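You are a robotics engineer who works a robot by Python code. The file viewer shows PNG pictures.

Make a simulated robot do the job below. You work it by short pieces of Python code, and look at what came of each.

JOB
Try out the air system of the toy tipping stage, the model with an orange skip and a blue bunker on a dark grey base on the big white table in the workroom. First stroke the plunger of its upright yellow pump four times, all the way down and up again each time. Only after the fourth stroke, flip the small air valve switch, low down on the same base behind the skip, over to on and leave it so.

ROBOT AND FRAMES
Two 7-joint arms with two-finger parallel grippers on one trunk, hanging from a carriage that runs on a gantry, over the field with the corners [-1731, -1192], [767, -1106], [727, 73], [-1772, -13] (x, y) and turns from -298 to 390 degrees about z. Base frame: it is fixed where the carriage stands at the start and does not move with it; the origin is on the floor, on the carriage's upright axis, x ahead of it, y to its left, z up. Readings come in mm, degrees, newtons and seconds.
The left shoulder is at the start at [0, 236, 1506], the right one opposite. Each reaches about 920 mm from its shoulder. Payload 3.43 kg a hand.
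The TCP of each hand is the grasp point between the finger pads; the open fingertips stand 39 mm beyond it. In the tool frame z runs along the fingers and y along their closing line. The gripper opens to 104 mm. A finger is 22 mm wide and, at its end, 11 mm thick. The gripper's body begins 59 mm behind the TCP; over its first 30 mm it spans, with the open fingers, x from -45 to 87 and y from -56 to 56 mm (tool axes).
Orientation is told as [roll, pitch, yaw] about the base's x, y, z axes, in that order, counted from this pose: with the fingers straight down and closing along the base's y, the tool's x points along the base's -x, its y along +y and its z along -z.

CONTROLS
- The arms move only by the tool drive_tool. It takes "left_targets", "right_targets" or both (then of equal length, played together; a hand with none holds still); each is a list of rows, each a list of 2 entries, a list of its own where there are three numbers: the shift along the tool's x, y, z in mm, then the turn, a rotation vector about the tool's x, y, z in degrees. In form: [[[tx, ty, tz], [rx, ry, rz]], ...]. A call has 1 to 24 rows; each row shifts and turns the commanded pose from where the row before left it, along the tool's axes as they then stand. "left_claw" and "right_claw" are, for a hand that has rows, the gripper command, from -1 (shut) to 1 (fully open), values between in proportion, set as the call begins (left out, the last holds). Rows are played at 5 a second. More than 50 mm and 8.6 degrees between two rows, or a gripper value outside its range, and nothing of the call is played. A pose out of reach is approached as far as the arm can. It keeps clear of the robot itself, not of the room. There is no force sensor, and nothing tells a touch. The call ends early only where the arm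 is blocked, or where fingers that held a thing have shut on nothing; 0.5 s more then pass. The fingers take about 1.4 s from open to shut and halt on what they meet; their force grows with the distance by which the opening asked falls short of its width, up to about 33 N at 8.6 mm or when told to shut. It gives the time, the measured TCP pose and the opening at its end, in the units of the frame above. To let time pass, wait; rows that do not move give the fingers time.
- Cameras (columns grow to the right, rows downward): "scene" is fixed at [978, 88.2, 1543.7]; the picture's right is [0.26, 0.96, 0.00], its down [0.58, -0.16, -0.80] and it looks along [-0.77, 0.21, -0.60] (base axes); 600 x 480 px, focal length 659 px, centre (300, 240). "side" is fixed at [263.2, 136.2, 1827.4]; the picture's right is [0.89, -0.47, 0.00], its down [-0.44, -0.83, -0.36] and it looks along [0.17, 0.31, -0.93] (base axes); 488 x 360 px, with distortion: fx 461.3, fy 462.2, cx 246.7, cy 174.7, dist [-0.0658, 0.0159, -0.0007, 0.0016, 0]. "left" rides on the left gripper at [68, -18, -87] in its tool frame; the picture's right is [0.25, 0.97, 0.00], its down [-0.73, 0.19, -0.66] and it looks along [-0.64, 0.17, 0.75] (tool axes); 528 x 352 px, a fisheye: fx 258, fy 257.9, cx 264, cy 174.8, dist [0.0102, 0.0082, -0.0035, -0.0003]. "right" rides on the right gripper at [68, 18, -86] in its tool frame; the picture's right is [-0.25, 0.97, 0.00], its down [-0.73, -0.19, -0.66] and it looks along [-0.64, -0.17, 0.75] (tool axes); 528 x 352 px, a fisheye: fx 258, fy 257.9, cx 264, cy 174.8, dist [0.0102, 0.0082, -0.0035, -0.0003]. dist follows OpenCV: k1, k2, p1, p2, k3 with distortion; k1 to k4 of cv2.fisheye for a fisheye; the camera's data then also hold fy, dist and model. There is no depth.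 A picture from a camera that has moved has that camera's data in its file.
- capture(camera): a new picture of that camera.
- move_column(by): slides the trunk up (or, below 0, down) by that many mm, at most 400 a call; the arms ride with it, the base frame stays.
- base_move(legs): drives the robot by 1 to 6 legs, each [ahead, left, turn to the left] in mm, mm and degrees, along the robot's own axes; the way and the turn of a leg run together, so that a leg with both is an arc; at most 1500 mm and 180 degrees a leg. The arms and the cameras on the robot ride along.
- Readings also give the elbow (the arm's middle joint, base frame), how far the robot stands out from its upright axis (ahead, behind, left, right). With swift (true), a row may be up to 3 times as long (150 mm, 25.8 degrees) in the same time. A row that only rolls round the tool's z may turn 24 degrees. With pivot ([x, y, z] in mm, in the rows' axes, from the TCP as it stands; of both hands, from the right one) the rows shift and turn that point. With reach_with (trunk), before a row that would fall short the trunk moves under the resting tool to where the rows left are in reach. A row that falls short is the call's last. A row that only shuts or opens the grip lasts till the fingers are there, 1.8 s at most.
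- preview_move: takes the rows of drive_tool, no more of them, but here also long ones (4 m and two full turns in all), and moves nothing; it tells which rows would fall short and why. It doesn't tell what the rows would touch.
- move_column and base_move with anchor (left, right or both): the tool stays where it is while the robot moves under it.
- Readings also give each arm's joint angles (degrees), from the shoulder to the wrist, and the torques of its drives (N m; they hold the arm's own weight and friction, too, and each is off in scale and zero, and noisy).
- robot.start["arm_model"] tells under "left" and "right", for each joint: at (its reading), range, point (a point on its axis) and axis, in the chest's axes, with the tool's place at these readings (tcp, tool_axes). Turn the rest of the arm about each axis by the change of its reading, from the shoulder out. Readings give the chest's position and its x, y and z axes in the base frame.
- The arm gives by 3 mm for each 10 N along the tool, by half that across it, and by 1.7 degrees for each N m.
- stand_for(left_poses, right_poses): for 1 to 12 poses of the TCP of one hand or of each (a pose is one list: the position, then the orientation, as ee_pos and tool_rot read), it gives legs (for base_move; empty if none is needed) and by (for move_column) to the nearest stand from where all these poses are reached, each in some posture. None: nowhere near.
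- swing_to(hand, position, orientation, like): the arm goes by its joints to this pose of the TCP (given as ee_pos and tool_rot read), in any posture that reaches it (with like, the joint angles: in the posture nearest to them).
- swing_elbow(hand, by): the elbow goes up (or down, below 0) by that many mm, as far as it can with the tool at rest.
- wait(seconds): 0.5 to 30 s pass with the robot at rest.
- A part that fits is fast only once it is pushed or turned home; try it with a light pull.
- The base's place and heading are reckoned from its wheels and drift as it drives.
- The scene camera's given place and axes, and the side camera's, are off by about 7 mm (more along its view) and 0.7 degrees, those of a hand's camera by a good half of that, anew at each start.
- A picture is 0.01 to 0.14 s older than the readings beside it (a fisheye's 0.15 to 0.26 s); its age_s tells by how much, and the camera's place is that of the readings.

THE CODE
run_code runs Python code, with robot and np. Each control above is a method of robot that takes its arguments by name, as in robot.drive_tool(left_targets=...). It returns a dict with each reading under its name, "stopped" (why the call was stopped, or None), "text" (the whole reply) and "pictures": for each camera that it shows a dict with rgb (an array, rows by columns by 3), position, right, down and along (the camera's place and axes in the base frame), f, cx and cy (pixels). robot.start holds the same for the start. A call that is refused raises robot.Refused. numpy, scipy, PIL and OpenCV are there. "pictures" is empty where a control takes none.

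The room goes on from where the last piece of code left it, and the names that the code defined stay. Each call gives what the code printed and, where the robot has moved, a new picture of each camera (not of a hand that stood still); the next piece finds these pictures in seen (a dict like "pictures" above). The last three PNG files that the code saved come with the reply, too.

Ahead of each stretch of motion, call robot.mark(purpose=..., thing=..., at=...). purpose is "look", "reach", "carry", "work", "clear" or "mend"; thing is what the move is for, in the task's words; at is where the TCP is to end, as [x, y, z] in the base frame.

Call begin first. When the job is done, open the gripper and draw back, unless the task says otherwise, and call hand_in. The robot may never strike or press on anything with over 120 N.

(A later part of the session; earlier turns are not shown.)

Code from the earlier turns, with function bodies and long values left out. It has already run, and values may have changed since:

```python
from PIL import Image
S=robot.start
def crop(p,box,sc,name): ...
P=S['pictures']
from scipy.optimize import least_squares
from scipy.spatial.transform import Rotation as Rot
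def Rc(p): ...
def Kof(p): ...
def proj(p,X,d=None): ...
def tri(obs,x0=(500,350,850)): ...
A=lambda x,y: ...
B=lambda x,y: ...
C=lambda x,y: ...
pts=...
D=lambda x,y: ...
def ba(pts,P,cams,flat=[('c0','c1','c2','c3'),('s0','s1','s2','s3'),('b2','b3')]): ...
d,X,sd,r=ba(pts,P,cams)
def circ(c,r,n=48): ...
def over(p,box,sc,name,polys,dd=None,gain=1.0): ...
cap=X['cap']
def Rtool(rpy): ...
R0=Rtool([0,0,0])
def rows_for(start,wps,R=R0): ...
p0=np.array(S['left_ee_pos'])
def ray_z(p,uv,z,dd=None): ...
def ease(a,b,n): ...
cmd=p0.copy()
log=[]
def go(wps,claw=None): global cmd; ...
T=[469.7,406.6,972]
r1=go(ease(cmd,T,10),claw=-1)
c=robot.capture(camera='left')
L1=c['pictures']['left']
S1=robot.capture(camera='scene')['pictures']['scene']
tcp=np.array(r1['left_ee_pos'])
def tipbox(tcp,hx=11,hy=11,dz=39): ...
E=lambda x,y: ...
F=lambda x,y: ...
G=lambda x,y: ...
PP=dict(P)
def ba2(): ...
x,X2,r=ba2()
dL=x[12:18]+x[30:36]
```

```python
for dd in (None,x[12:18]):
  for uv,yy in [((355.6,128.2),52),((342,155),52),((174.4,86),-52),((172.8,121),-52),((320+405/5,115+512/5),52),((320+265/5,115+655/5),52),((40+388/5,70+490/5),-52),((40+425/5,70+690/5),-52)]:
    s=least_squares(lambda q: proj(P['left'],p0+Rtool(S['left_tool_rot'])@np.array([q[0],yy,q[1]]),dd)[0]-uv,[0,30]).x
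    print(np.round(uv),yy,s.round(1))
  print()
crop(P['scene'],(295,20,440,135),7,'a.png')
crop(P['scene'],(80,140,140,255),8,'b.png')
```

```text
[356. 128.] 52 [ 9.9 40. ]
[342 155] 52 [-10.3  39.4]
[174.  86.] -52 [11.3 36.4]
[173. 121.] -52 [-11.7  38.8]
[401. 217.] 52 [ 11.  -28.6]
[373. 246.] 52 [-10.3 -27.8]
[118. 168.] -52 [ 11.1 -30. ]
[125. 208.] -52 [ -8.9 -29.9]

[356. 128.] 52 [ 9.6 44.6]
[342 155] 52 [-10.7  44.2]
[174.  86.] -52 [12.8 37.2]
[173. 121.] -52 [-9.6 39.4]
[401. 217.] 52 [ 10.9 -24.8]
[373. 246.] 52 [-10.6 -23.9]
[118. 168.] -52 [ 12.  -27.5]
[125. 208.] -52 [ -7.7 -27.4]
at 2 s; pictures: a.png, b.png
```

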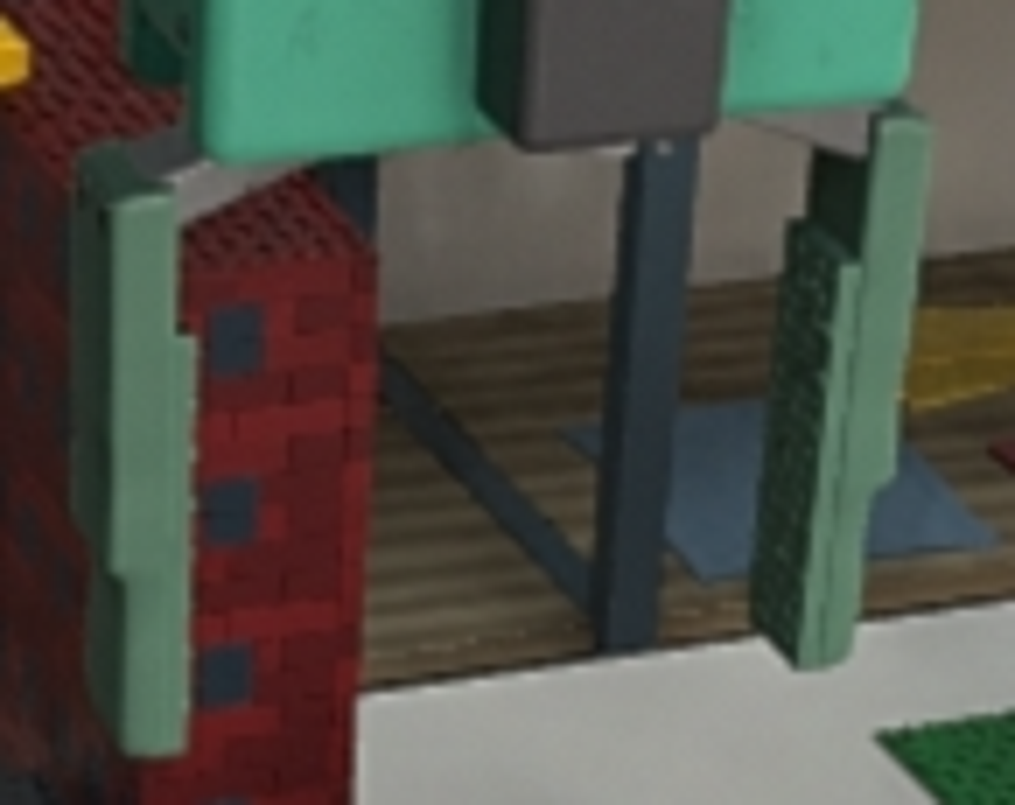

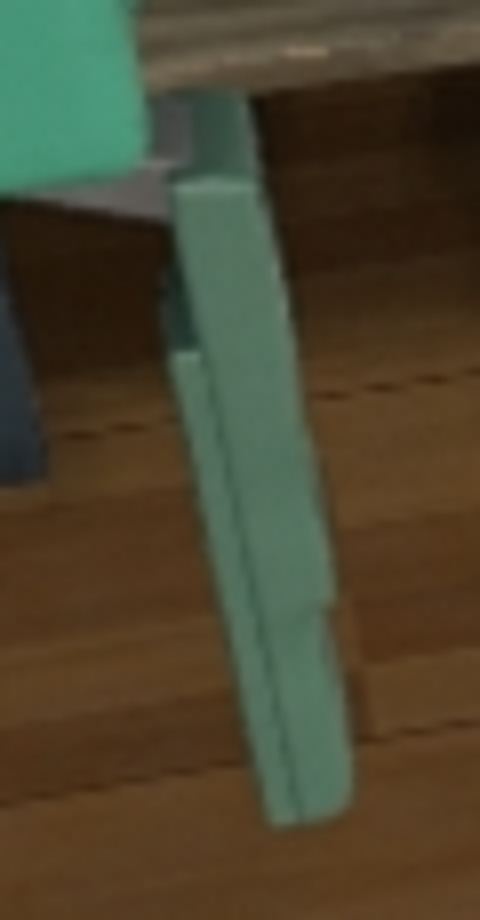

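```python
H=lambda x,y:(295+x/7,20+y/7)
Rt0=Rtool(S['left_tool_rot'])
fing=[((355.6,128.2),(11,52,39)),((342,155),(-11,52,39)),((174.4,86),(11,-52,39)),((172.8,121),(-11,-52,39))]
fingS=[(H(188,755),(-11,-52,39)),(H(797,670),(-11,52,39)),(H(750,620),(11,52,39))]
def ba3():
    names=list(pts); cs=['scene','side','left','right']
    X0=np.array([X2[k] for k in names])
    def f(x):
        d=x[:24].reshape(-1,6); n=x[24:36].reshape(2,6); tip=x[36:39]; Ln=x[39]; Xs=x[40:].reshape(-1,3); r=[]
        dd=dict(scene=d[0],side=d[1],left=d[2]+n[0],right=d[3],L1=d[2]+n[1])
        for i,k in enumerate(names):
            for c,uv in pts[k].items():
                r+=list((proj(PP[c],Xs[i],dd[c])[0]-uv)/0.4)
        for i,c in enumerate(cs):
            s=1 if c in('scene','side') else 0.55
            r+=list(d[i]/(s*np.array([4,4,7,.45,.45,.45])))
        r+=list((n/np.array([.8,.8,.8,.1,.1,.1])).ravel())
        for g in [('c0','c1','c2','c3'),('s0','s1','s2','s3'),('b2','b3'),('k0','k1','k3')]:
            z=np.array([Xs[names.index(k),2] for k in g]); r+=list((z-z.mean())/0.5)
        r+=list((Xs[names.index('cap'),:2]-Xs[names.index('cyltop'),:2])/0.3)
        for uv,q in fing: r+=list((proj(P['left'],p0+Rt0@np.array(q),dd['left'])[0]-uv)/1.5)
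        for uv,q in fingS: r+=list((proj(P['scene'],p0+Rt0@np.array(q),dd['scene'])[0]-uv)/1.2)
        r+=list((proj(P['scene'],np.array(S['right_ee_pos'])+R0@np.array([-11,52,39]),dd['scene'])[0]-(80+268/8,140+828/8))/1.2)
        r+=list((tip-(tcp-[0,0,Ln]))/0.8)
        r+=list((proj(L1,tip-[10.5,0,0],dd['L1'])[0]-E(356,610))/1.0)
        r+=list((proj(S1,tip+[10.5,0,0],dd['scene'])[0]-(405+410/11,310+492/11))/0.6)
        return np.array(r)
    r=least_squares(f,np.r_[np.zeros(36),tcp-[0,0,30],30,X0.ravel()])
    return r.x,dict(zip(names,r.x[40:].reshape(-1,3))),r
x,X3,r=ba3()
print(x[:36].reshape(-1,6).round(2),x[36:40].round(1),r.cost,r.fun[-23:].round(1))
for k,v in X3.items(): print(k,v.round(1))
dS=x[:6]; dL=x[12:18]+x[30:36]
over(L1,(200,0,410,150),5,'a.png',[circ(X3['cap'],16),circ(X3['cyltop'],12),tipbox(x[36:39],11,11,0),[X3['I']],[X3['O']],[X3['c0']],[X3['c1']]],dL,1.5)
over(S1,(405,310,475,400),11,'b.png',[circ(X3['cap'],16),circ(X3['cyltop'],12),tipbox(x[36:39],11,11,0)],dS)
```

```text
[[ 1.27 -0.57  3.82  0.06 -0.26 -0.1 ]
 [ 1.4   2.05  1.79 -0.23 -0.29  0.18]
 [ 1.24 -0.21 -1.4  -0.13  0.11 -0.09]
 [ 0.37 -0.63 -2.05  0.16 -0.01  0.04]
 [-0.4   0.29  0.33  0.11  0.03 -0.04]
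 [ 0.56 -0.32 -0.4  -0.13 -0.01  0.03]] [472.3 409.  950.5  22.9] 28.697919828756657 [-0.1 -0.5 -1.   0.8  0.7 -0.3 -0.  -0.4  0.8 -0.6 -0.3  0.2 -0.8 -0.5
  0.7 -0.3 -0.2 -0.2 -0.  -0.2 -0.1  0.6  0. ]
cap [468.8 405.3 909.9]
I [466.2 475.1 838.1]
O [465.5 496.9 835.2]
c0 [431.3 347.8 797.7]
c1 [423.9 540.3 797.9]
c2 [783.  360.7 797.8]
c3 [776.7 553.8 797.8]
s0 [535.5 406.  885.2]
s1 [532.9 488.9 884.9]
cyltop [469.  405.3 865.8]
s2 [661.8 412.  885.2]
s3 [657.4 494.3 885.1]
b2 [776.  398.3 821.8]
b3 [771.4 516.8 821.7]
r0 [457.  468.  837.9]
r1 [454.6 502.4 834.2]
r2 [475.9 503.  834.8]
r3 [477.4 469.9 837.2]
k0 [443.5 460.6 827.9]
k1 [441.2 508.2 827.7]
k3 [491.3 462.5 827.6]
w0 [438.9 355.6 800.2]
w1 [432.1 532.9 799.6]
at 2 s; pictures: a.png, b.png
```

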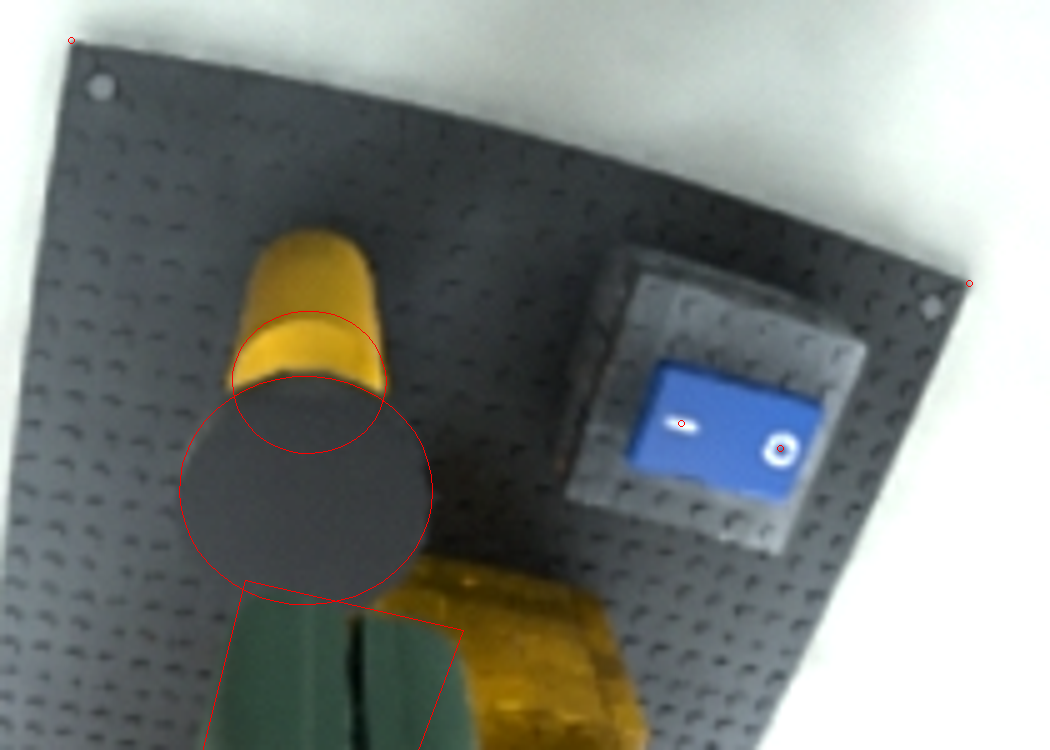

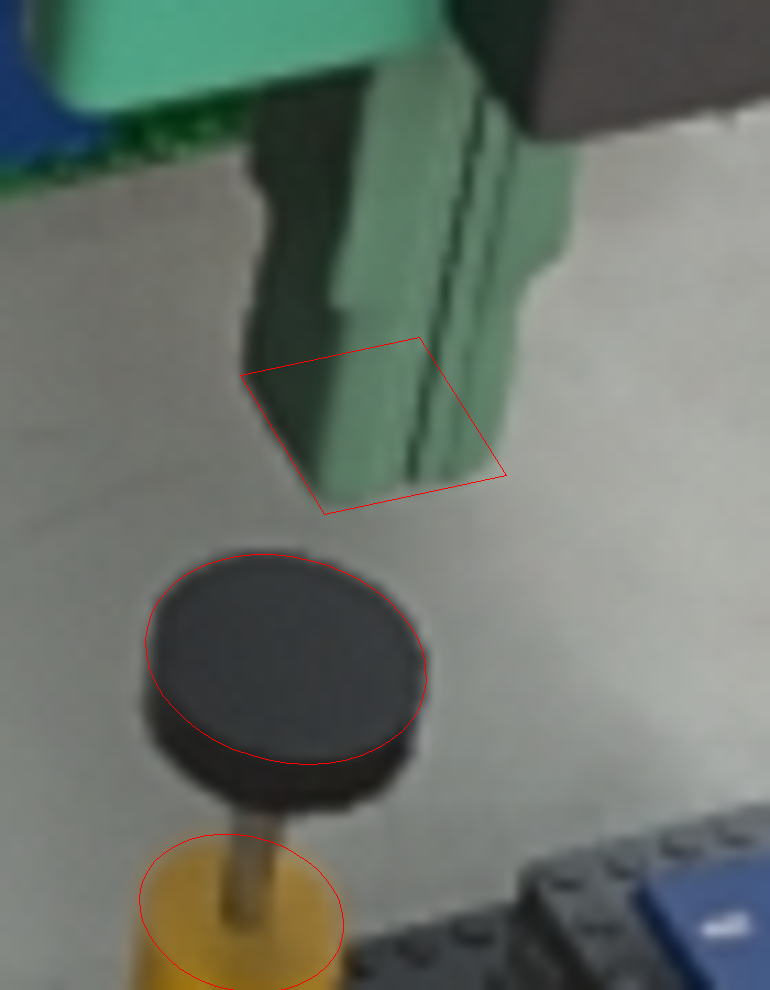

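```python
cmd=tcp.copy()
cx,cy=469.0,405.4
robot.mark(purpose='work',thing='plunger of the yellow pump',at=[cx,cy,899])
w=[[471.5,408,968],[469.7,406.2,955],[cx,cy,942],[cx,cy,931],[cx,cy,920],[cx,cy,910],[cx,cy,903],[cx,cy,899]]
r2=go(w)
def look(r,name='a.png',zs=(909.9,)):
    s=robot.capture(camera='scene')['pictures']['scene']
    t=np.array(r['left_ee_pos']); c=X3['cap']
    over(s,(400,340,460,440),10,name,[circ([c[0],c[1],z],16) for z in zs]+[tipbox(t,11,11,22.9)],dS,1.3)
    return s
s2=look(r2,zs=(909.9,r2['left_ee_pos'][2]-22.9))
l2=robot.capture(camera='left')['pictures']['left']
over(l2,(200,20,340,180),6,'b.png',[],dL,1.6)
```

```text
t 4.4 stopped None cmd [469.  405.4 899. ] meas [468.5, 404.6, 905.7] [0.0, 0.0, 0.0] w 0.1 tq [1.93, 13.21, 10.9, 6.17, -0.01, -1.2, 0.18] chest [0.2, 0.1, 1503.3]
at 4 s; pictures: scene, left, side, a.png, b.png
```

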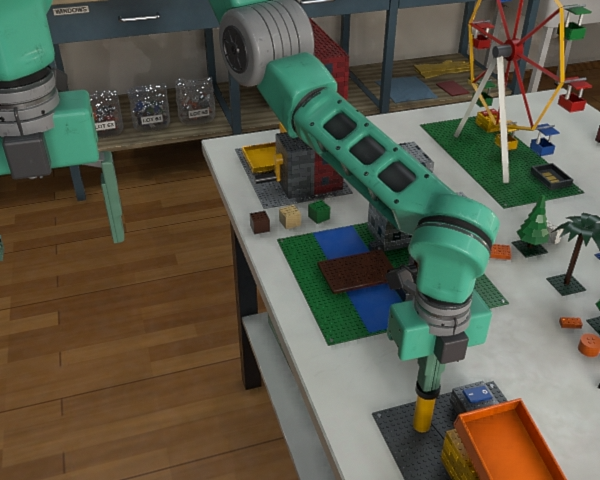

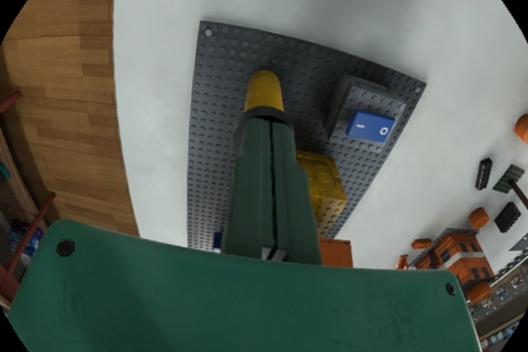

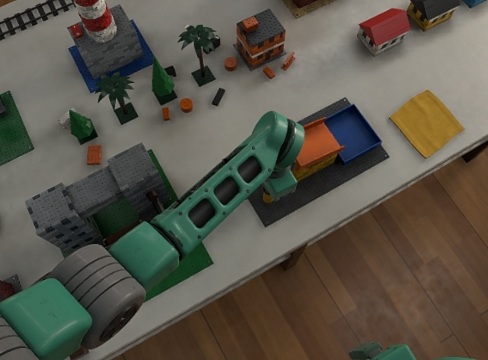

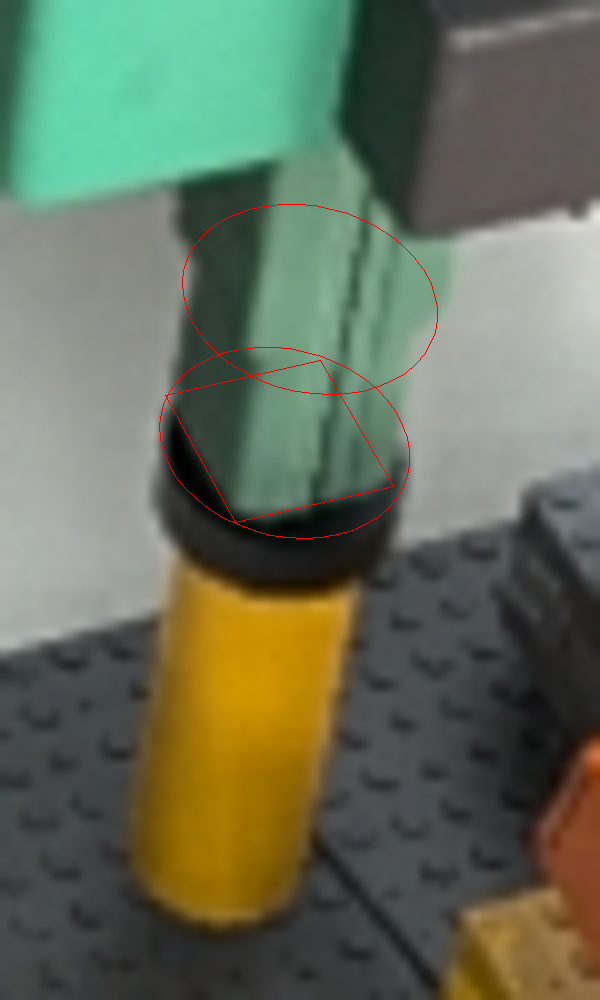

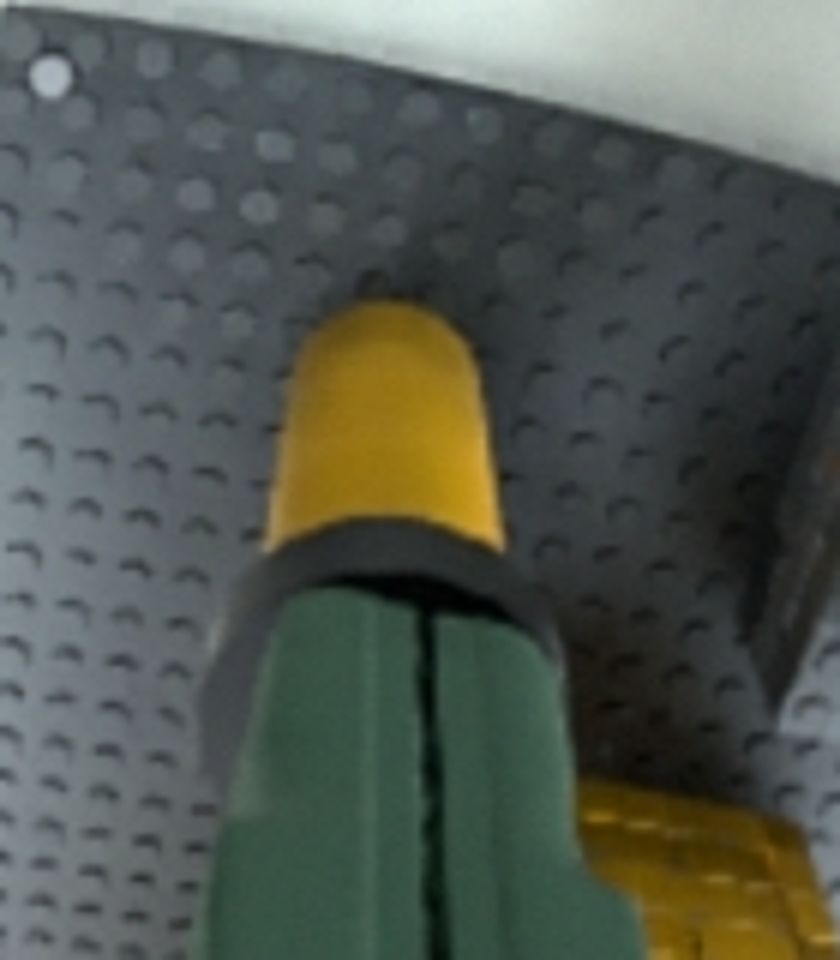

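```python
robot.mark(purpose='work',thing='plunger of the yellow pump',at=[cx,cy,904])
r3=go([[cx,cy,896]])
s3=look(r3,zs=(909.9,r2['left_ee_pos'][2]-22.9))
l3=robot.capture(camera='left')['pictures']['left']
over(l3,(200,20,340,180),6,'b.png',[],dL,1.6)
```

```text
t 4.8 stopped None cmd [469.  405.4 896. ] meas [468.5, 404.6, 905.6] [-0.3, 0.0, 0.0] w 0.1 tq [1.74, 12.43, 8.71, 4.87, 0.0, -2.08, 0.19] chest [0.1, 0.2, 1503.3]
at 5 s; pictures: scene, side, a.png, b.png
```

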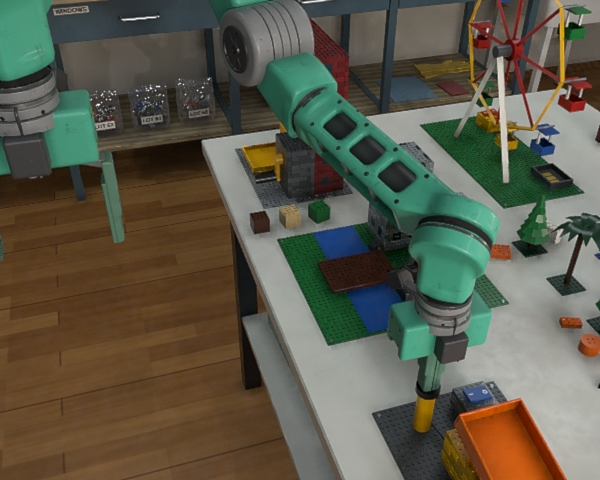

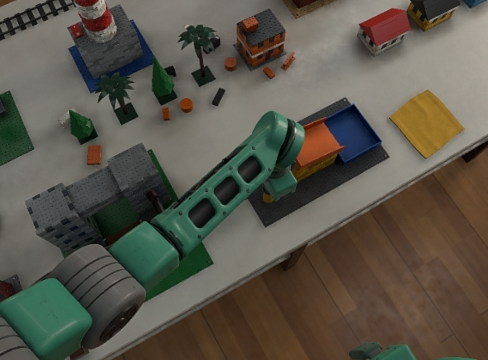

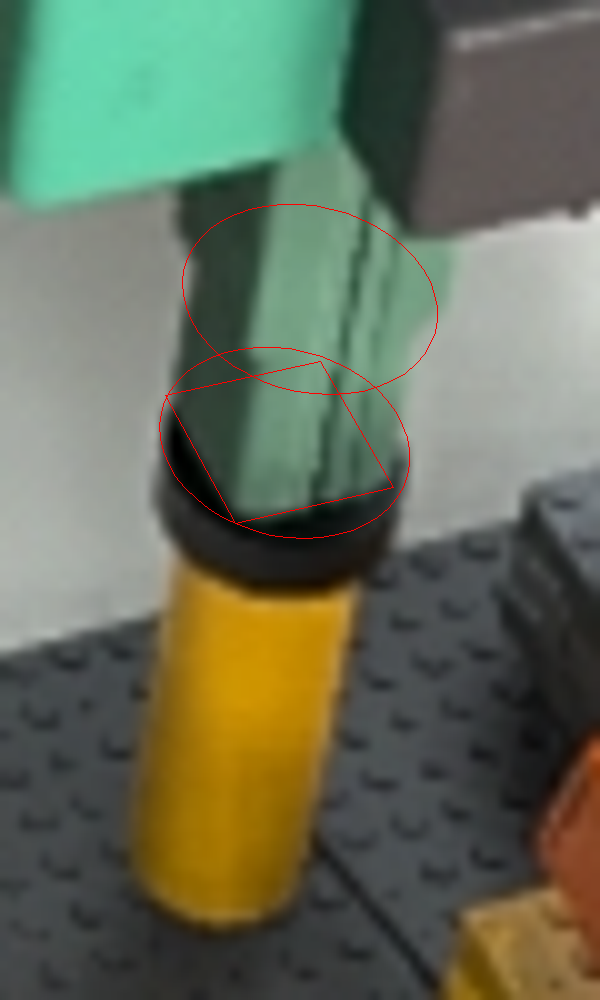

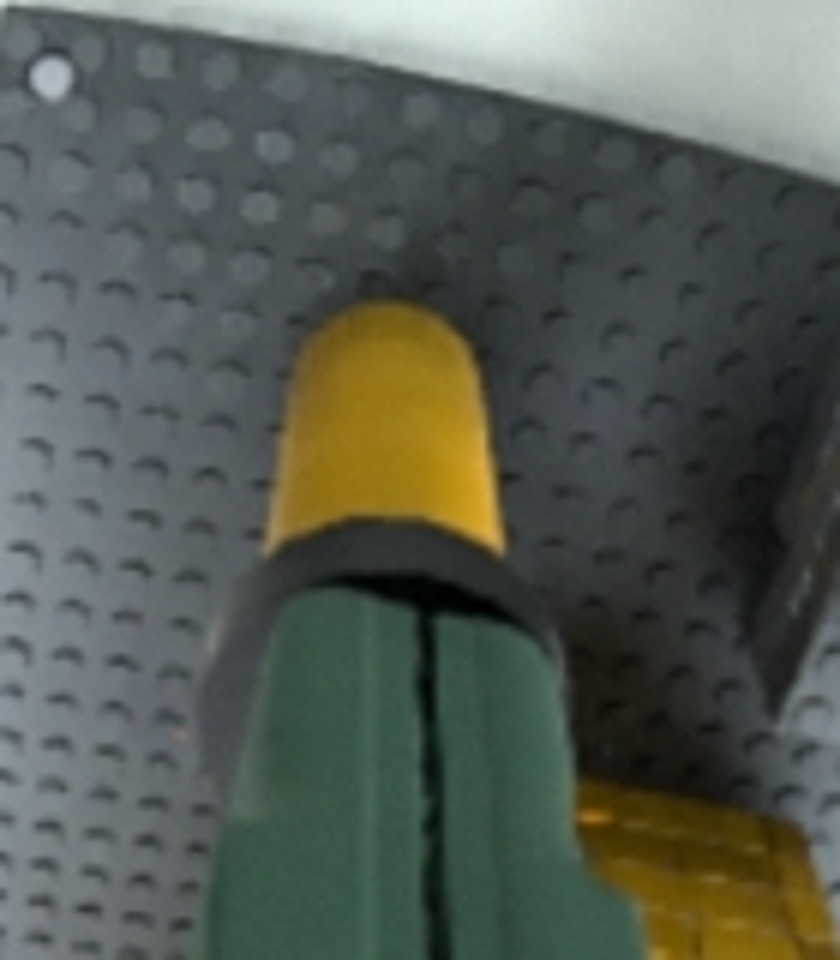

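```python
robot.mark(purpose='work',thing='plunger of the yellow pump',at=[cx,cy,940])
r4=go(ease(cmd,[cx,cy,940],5))
s4=look(r4,zs=(909.9,899.9))
l4=robot.capture(camera='left')['pictures']['left']
over(l4,(200,20,340,180),6,'b.png',[circ(X3['cap'],16)],dL,1.6)
```

```text
t 6.2 stopped None cmd [469.  405.4 940. ] meas [464.6, 402.3, 938.5] [-0.2, -0.1, 0.0] w 0.1 tq [1.24, 16.9, 16.52, 10.36, -0.02, 0.26, 0.16] chest [0.6, -0.1, 1502.9]
at 6 s; pictures: scene, left, side, a.png, b.png
```

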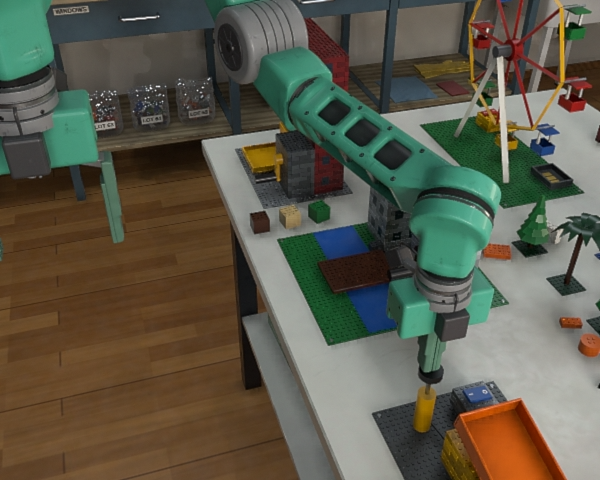

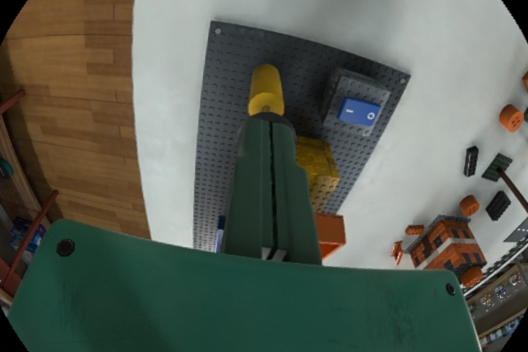

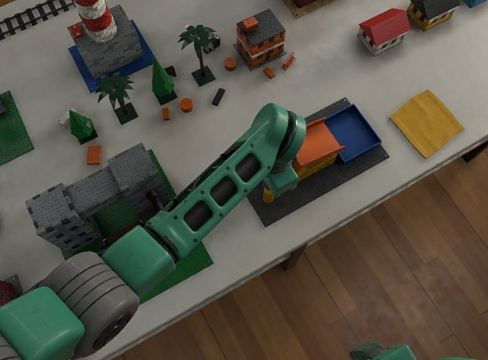

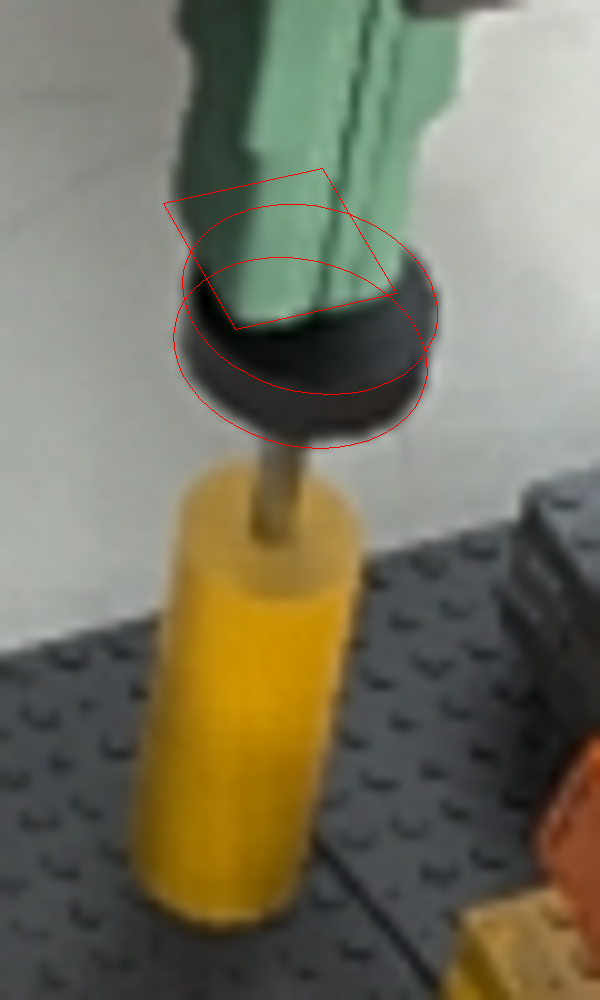

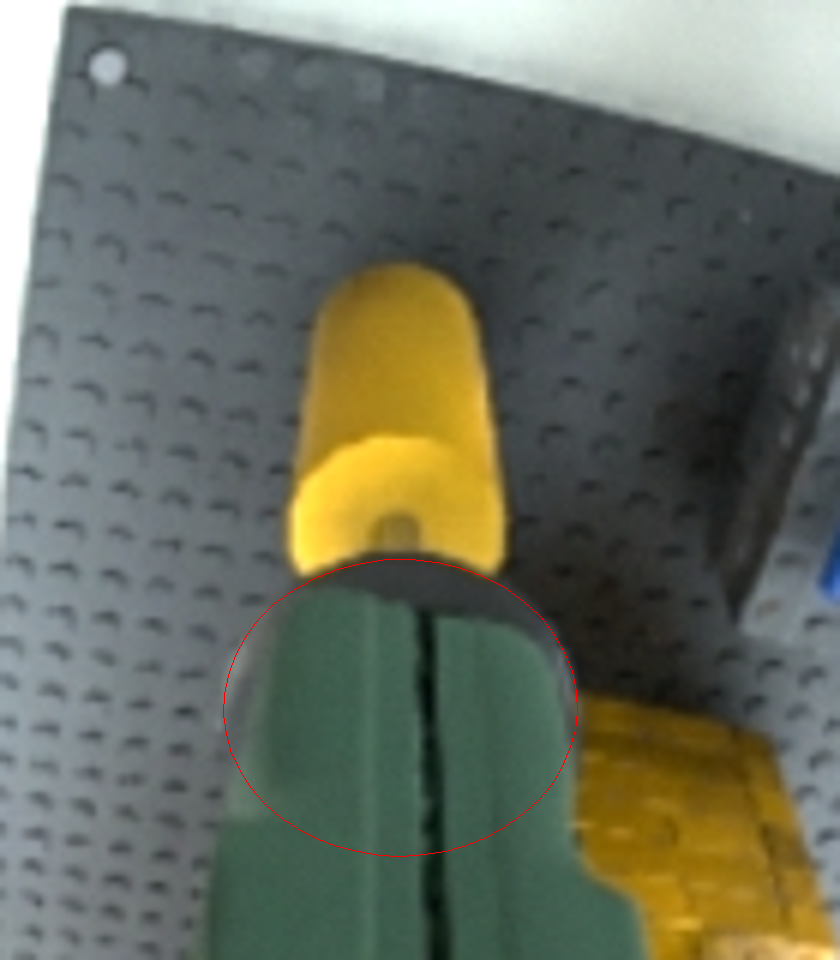

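```python
def ray_y(p,uv,y,dd=None):
    return least_squares(lambda q: proj(p,[q[0],y,q[1]],dd)[0]-uv,[500,900]).x.round(1)
print(ray_y(s4,(454,422),406,dS),ray_y(s4,(521.5,399.5),489,dS))
t=np.array(r4['left_ee_pos'])
bx=lambda z:np.array([[t[0]+a,t[1]+b,t[2]+z] for a,b in [(45,-56),(45,56),(-87,56),(-87,-56),(45,-56)]])
over(s4,(370,240,600,480),4,'a.png',[bx(59),bx(89)],dS,1.2)
over(seen['side'],(225,90,400,235),6,'b.png',[[X3['s2']],[X3['s3']],[X3['s0']],[X3['s1']]],x[6:12],1.5)
```

```text
[538.1 891.5] [544.  912.8]
at 6 s; pictures: a.png, b.png
```

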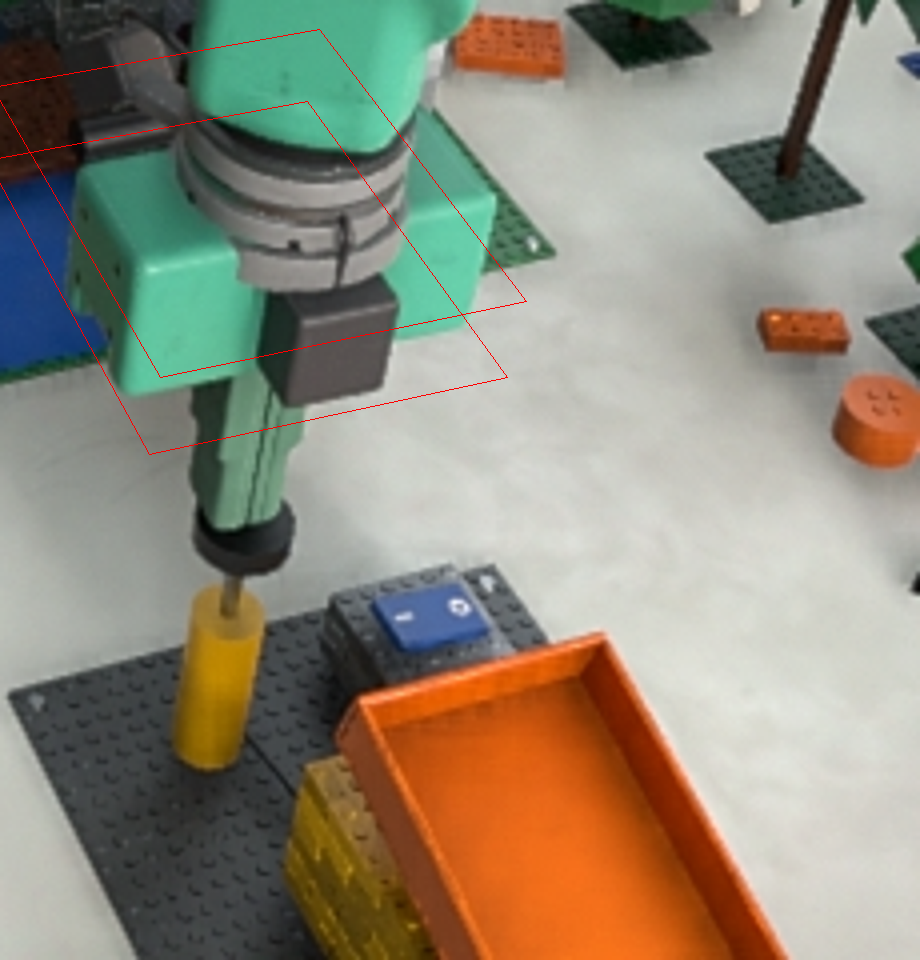

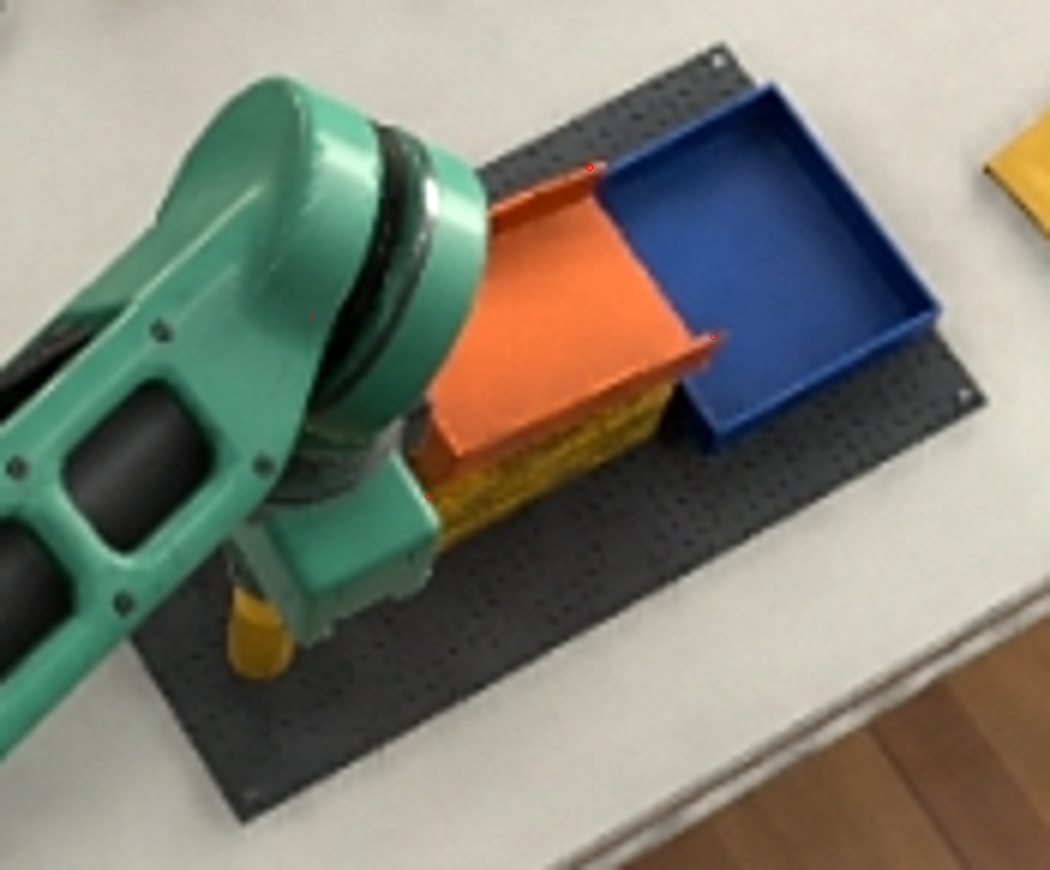

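```python
shots=[s3,s4]
cx,cy=470.0,406.0
for i in (2,3,4):
    robot.mark(purpose='work',thing='plunger of the yellow pump',at=[469,405,905.6])
    rd=go(ease(cmd,[cx,cy,898.5],5))
    shots.append(rd['pictures'].get('scene') or robot.capture(camera='scene')['pictures']['scene'])
    if rd['stopped'] or rd['left_ee_pos'][2]>906.6: print('check bottom',i); break
    robot.mark(purpose='work',thing='plunger of the yellow pump',at=[469,405,941])
    ru=go(ease(cmd,[cx,cy,942],5))
    shots.append(ru['pictures'].get('scene') or robot.capture(camera='scene')['pictures']['scene'])
    if ru['stopped'] or ru['left_ee_pos'][2]<937: print('check top',i); break
ims=[]
for s in shots:
    over(s,(405,350,455,440),6,'t.png',[circ([*X3['cap'][:2],z],16) for z in (899.9,872.7)],dS,1.3); ims.append(np.array(Image.open('t.png')))
import os; os.remove('t.png')
if len(ims)%2: ims.append(ims[-1]*0)
Image.fromarray(np.vstack([np.hstack(ims[0::2]),np.hstack(ims[1::2])])).save('a.png')
```

```text
t 7.5 stopped None cmd [470.  406.  898.5] meas [466.2, 403.5, 905.6] [-0.3, 0.0, 0.1] w 0.1 tq [2.0, 13.36, 9.97, 5.78, -0.19, -1.98, 0.15] chest [-0.4, -0.2, 1505.7]
t 8.9 stopped None cmd [470. 406. 942.] meas [468.2, 403.9, 940.4] [-0.2, -0.1, 0.0] w 0.1 tq [1.4, 16.34, 16.72, 10.82, 0.01, 0.21, 0.17] chest [0.1, 0.0, 1505.2]
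t 10.2 stopped None cmd [470.  406.  898.5] meas [469.3, 404.3, 905.9] [-0.3, -0.1, 0.1] w 0.1 tq [2.83, 13.76, 10.66, 6.29, -0.34, -1.5, 0.12] chest [-0.1, 0.0, 1505.7]
t 11.6 stopped None cmd [470. 406. 942.] meas [467.3, 402.8, 941.3] [-0.2, -0.1, 0.0] w 0.1 tq [1.02, 16.5, 16.93, 10.91, -0.03, 0.23, 0.18] chest [0.1, 0.0, 1505.3]
t 12.9 stopped None cmd [470.  406.  898.5] meas [467.5, 403.8, 905.5] [-0.4, 0.0, 0.1] w 0.1 tq [2.08, 13.33, 10.26, 5.83, -0.36, -1.59, 0.15] chest [-0.2, 0.1, 1505.7]
t 14.3 stopped None cmd [470. 406. 942.] meas [467.1, 403.9, 940.7] [-0.2, -0.1, 0.0] w 0.1 tq [1.48, 17.11, 16.17, 10.35, 0.01, 0.23, 0.16] chest [0.2, 0.1, 1505.2]
at 14 s; pictures: scene, side, a.png
```

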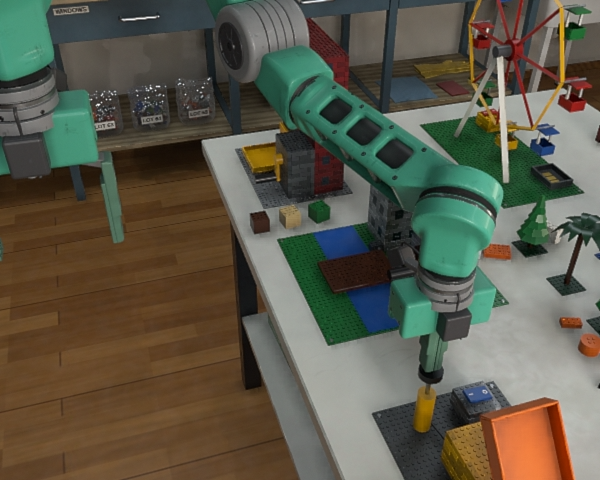

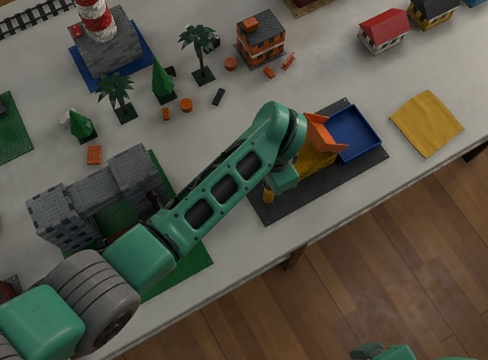

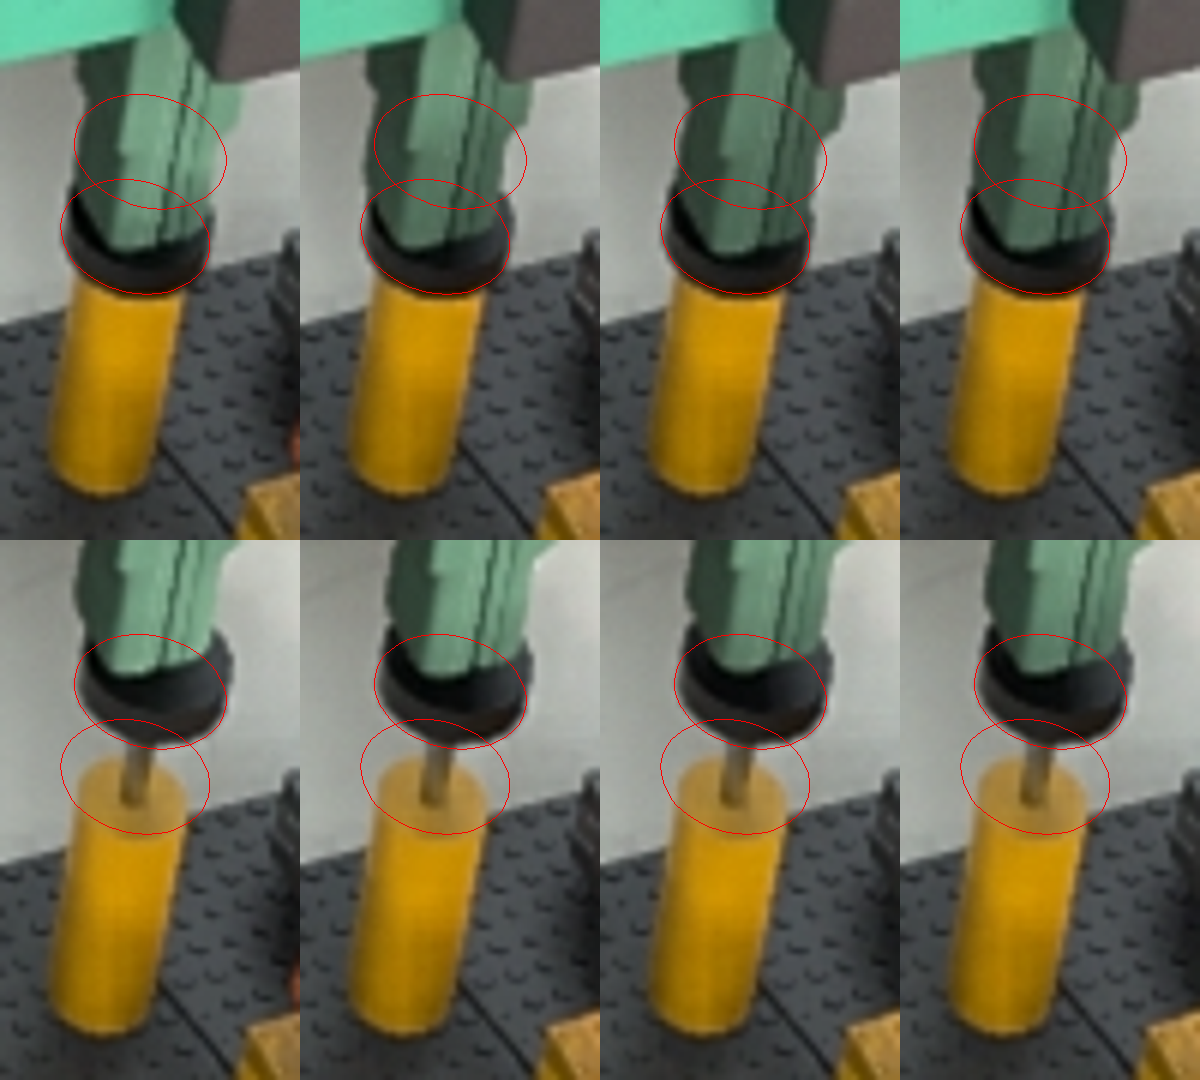

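```python
cmd=cmd+np.array([-2.0,-1.5,-0.7]); Rcmd=R0.copy()
def mkrows(poses):
    out=[];p=cmd.copy();R=Rcmd.copy()
    for q,roll in poses:
        q=np.array(q,float);Rn=Rtool([roll,0,0])
        out.append([list(map(float,R.T@(q-p))),list(map(float,Rot.from_matrix(R.T@Rn).as_rotvec(degrees=True)))]); p=q;R=Rn
    return out,p,R
def gop(poses,claw=None):
    global cmd,Rcmd
    rows,p,R=mkrows(poses)
    kw={} if claw is None else dict(left_claw=claw)
    r=robot.drive_tool(left_targets=rows,**kw); cmd,Rcmd=p,R
    print('t',r['time'],'stopped',r['stopped'],'cmd',cmd.round(1),'meas',r['left_ee_pos'],r['left_tool_rot'],'w',r['left_grip_width'],'tq',r['left_joint torques'],r['left_joint angles'])
    return r
path=[([468,412,943],-1),([467.6,430,944],-4),([467.3,450,939],-7.5),([467,463,924],-10.5),([467,468.5,903],-12),([467,469.5,885],-12),([467,469.5,876],-12)]
pv=robot.preview_move(left_targets=mkrows(path+[([467,469.5,853],-12)])[0]); print(pv['text'])
if 'every row is in reach' in pv['text']:
    robot.mark(purpose='reach',thing='air valve switch',at=[467,469.5,876])
    r5=gop(path)
    def tipq(r):
        t=np.array(r['left_ee_pos']);R=Rtool(r['left_tool_rot'])
        return np.array([t+R@np.array([a*11,b*11,22.9]) for a,b in [(-1,-1),(1,-1),(1,1),(-1,1),(-1,-1)]])
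    rock=np.array([X3[k] for k in('r0','r1','r2','r3','r0')])
    s5=robot.capture(camera='scene')['pictures']['scene']; l5=robot.capture(camera='left')['pictures']['left']
    q=tipq(r5); q2=q.copy(); q2[:,2]=838
    over(s5,(400,300,540,440),7,'a.png',[rock,q,q2],dS,1.3)
    over(l5,(200,40,360,170),6,'b.png',[rock,q,q2],dL,1.5)
```

```text
left hand would fall short: row 8 (row 8: joint 5 at its end (1 is at the shoulder); short by 19.0 mm and 0.0 degrees; another posture of the arm reaches the last pose; with reach_with the robot looks for a place from which the rows are in reach)
at 14 s; pictures: scene, side
```

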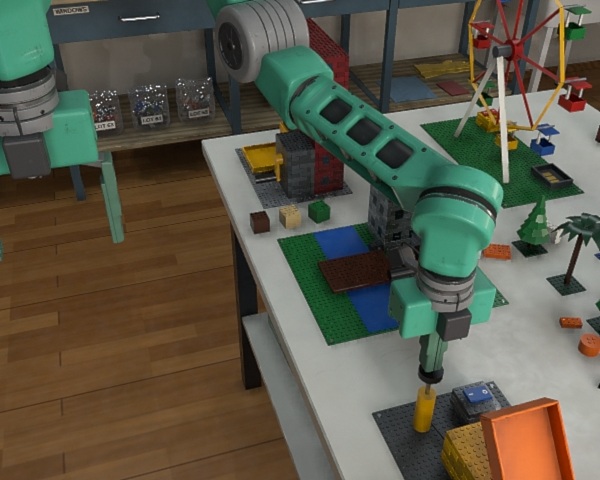

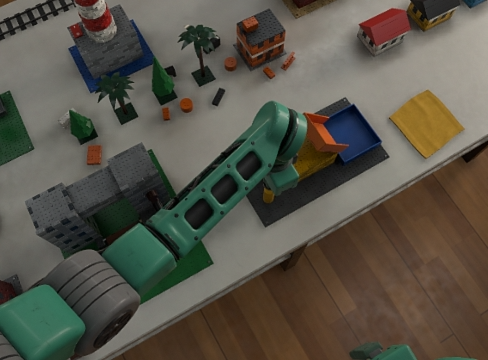

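```python
M=S['arm_model']['left']
def fk(q):
    T=np.eye(4)
    for i in range(7):
        R=Rot.from_rotvec(np.radians(q[i]-M['at'][i])*np.array(M['axis'][i])).as_matrix();p=np.array(M['point'][i])
        Ti=np.eye(4);Ti[:3,:3]=R;Ti[:3,3]=p-R@p;T=T@Ti
    return T[:3,:3]@np.array(M['tcp'])+T[:3,3]+[0,0,1505.2],T[:3,:3]@np.array(M['tool_axes']).T
qn=np.array(ru['left_joint angles']);print(qn,fk(qn)[0])
def ik(p,rpy):
    def f(q):
        a,R=fk(q);return np.r_[a-p,5*Rot.from_matrix(R.T@Rtool(rpy)).as_rotvec(degrees=True),0.01*(q-qn)]
    return least_squares(f,qn).x.round(1)
for rpy in [(0,0,0),(-6,0,0),(-8,0,0),(-12,0,0),(-10,-4,0),(-10,4,0),(-12,-6,0),(-12,6,0)]:
    print(rpy,ik(np.array([467,469,853]),rpy))
s=robot.capture(camera='scene')['pictures']['scene']
t=np.array(ru['left_ee_pos'])
bx=lambda z,a0,a1,b:np.array([[t[0]+a,t[1]+bb,t[2]+z] for a,bb in [(a1,-b),(a1,b),(a0,b),(a0,-b),(a1,-b)]])
over(s,(370,260,520,400),7,'a.png',[bx(59,-25,25,54),bx(105,-25,25,54)],dS,1.2)
```

```text
[ 19.8   2.1  30.4  52.2 148.4 102.1 128.5] [467.03107215 403.35993267 940.77245971]
(0, 0, 0) [ 26.5  23.6  11.4  32.5 157.3  79.9 130.8]
(-6, 0, 0) [ 28.7  29.    7.7  28.9 162.5  81.1 125.9]
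(-8, 0, 0) [ 29.4  31.4   5.8  27.3 164.2  81.3 124.4]
(-12, 0, 0) [ 30.7  38.1   0.   23.6 168.   80.9 121.5]
(-10, -4, 0) [ 30.9  27.1   8.6  30.2 168.5  80.5 121.3]
(-10, 4, 0) [ 29.3  51.1 -12.8  18.8 165.6  77.5 125.6]
(-12, -6, 0) [ 32.   26.6   8.7  30.5 171.6  80.2 118.9]
(-12, 6, 0) [ 29.6  51.6 -13.   18.7 165.2  80.1 124.6]
at 14 s; pictures: a.png
```

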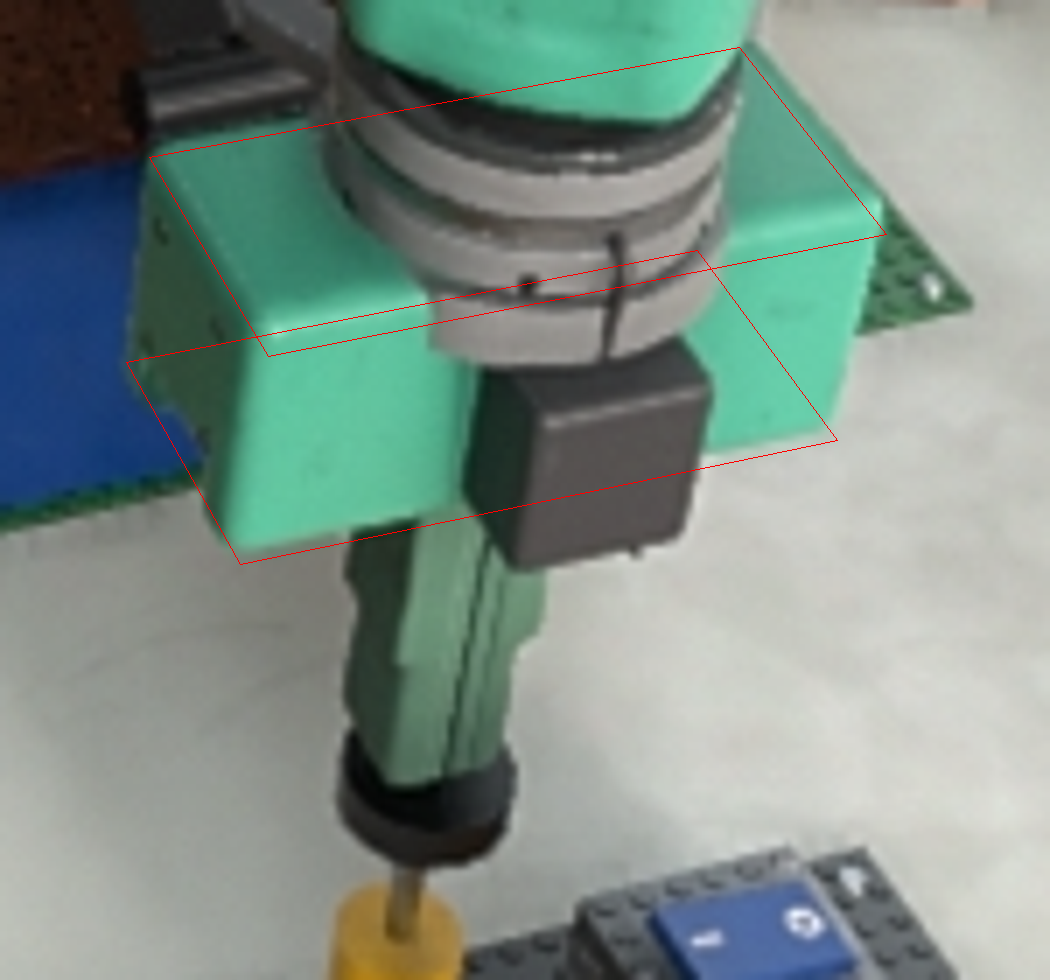

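```python
path=[([468,412,943],-0.5),([467.6,430,944],-1.7),([467.3,449,939],-3.2),([467,462,924],-4.4),([467,466.5,903],-5),([467,467.5,885],-5),([467,467.5,876],-5)]
pv=robot.preview_move(left_targets=mkrows(path+[([467,467.5,865],-5),([467,467.5,851],-5)])[0]); print(pv['text'])
def tipq(r):
    t=np.array(r['left_ee_pos']);R=Rtool(r['left_tool_rot'])
    return np.array([t+R@np.array([a*11,b*11,22.9]) for a,b in [(-1,-1),(1,-1),(1,1),(-1,1),(-1,-1)]])
rock=np.array([X3[k] for k in('r0','r1','r2','r3','r0')])
if 'every row is in reach' in pv['text']:
    robot.mark(purpose='reach',thing='air valve switch',at=[467,467.5,876])
    r5=gop(path)
    s5=robot.capture(camera='scene')['pictures']['scene']; l5=robot.capture(camera='left')['pictures']['left']
    q=tipq(r5); q2=q.copy(); q2[:,2]=838
    over(s5,(400,300,540,440),7,'a.png',[rock,q,q2],dS,1.3)
    over(l5,(200,40,360,170),6,'b.png',[rock,q,q2],dL,1.5)
```

```text
every row is in reach
t 16.1 stopped None cmd [467.  467.5 876. ] meas [466.7, 464.9, 877.1] [-5.0, 0.0, 0.0] w 0.1 tq [1.17, 19.43, 16.36, 10.18, 0.12, 0.24, 0.19] [28.1, 20.8, 15.7, 34.8, 158.9, 87.8, 124.7]
at 16 s; pictures: scene, left, side, a.png, b.png
```

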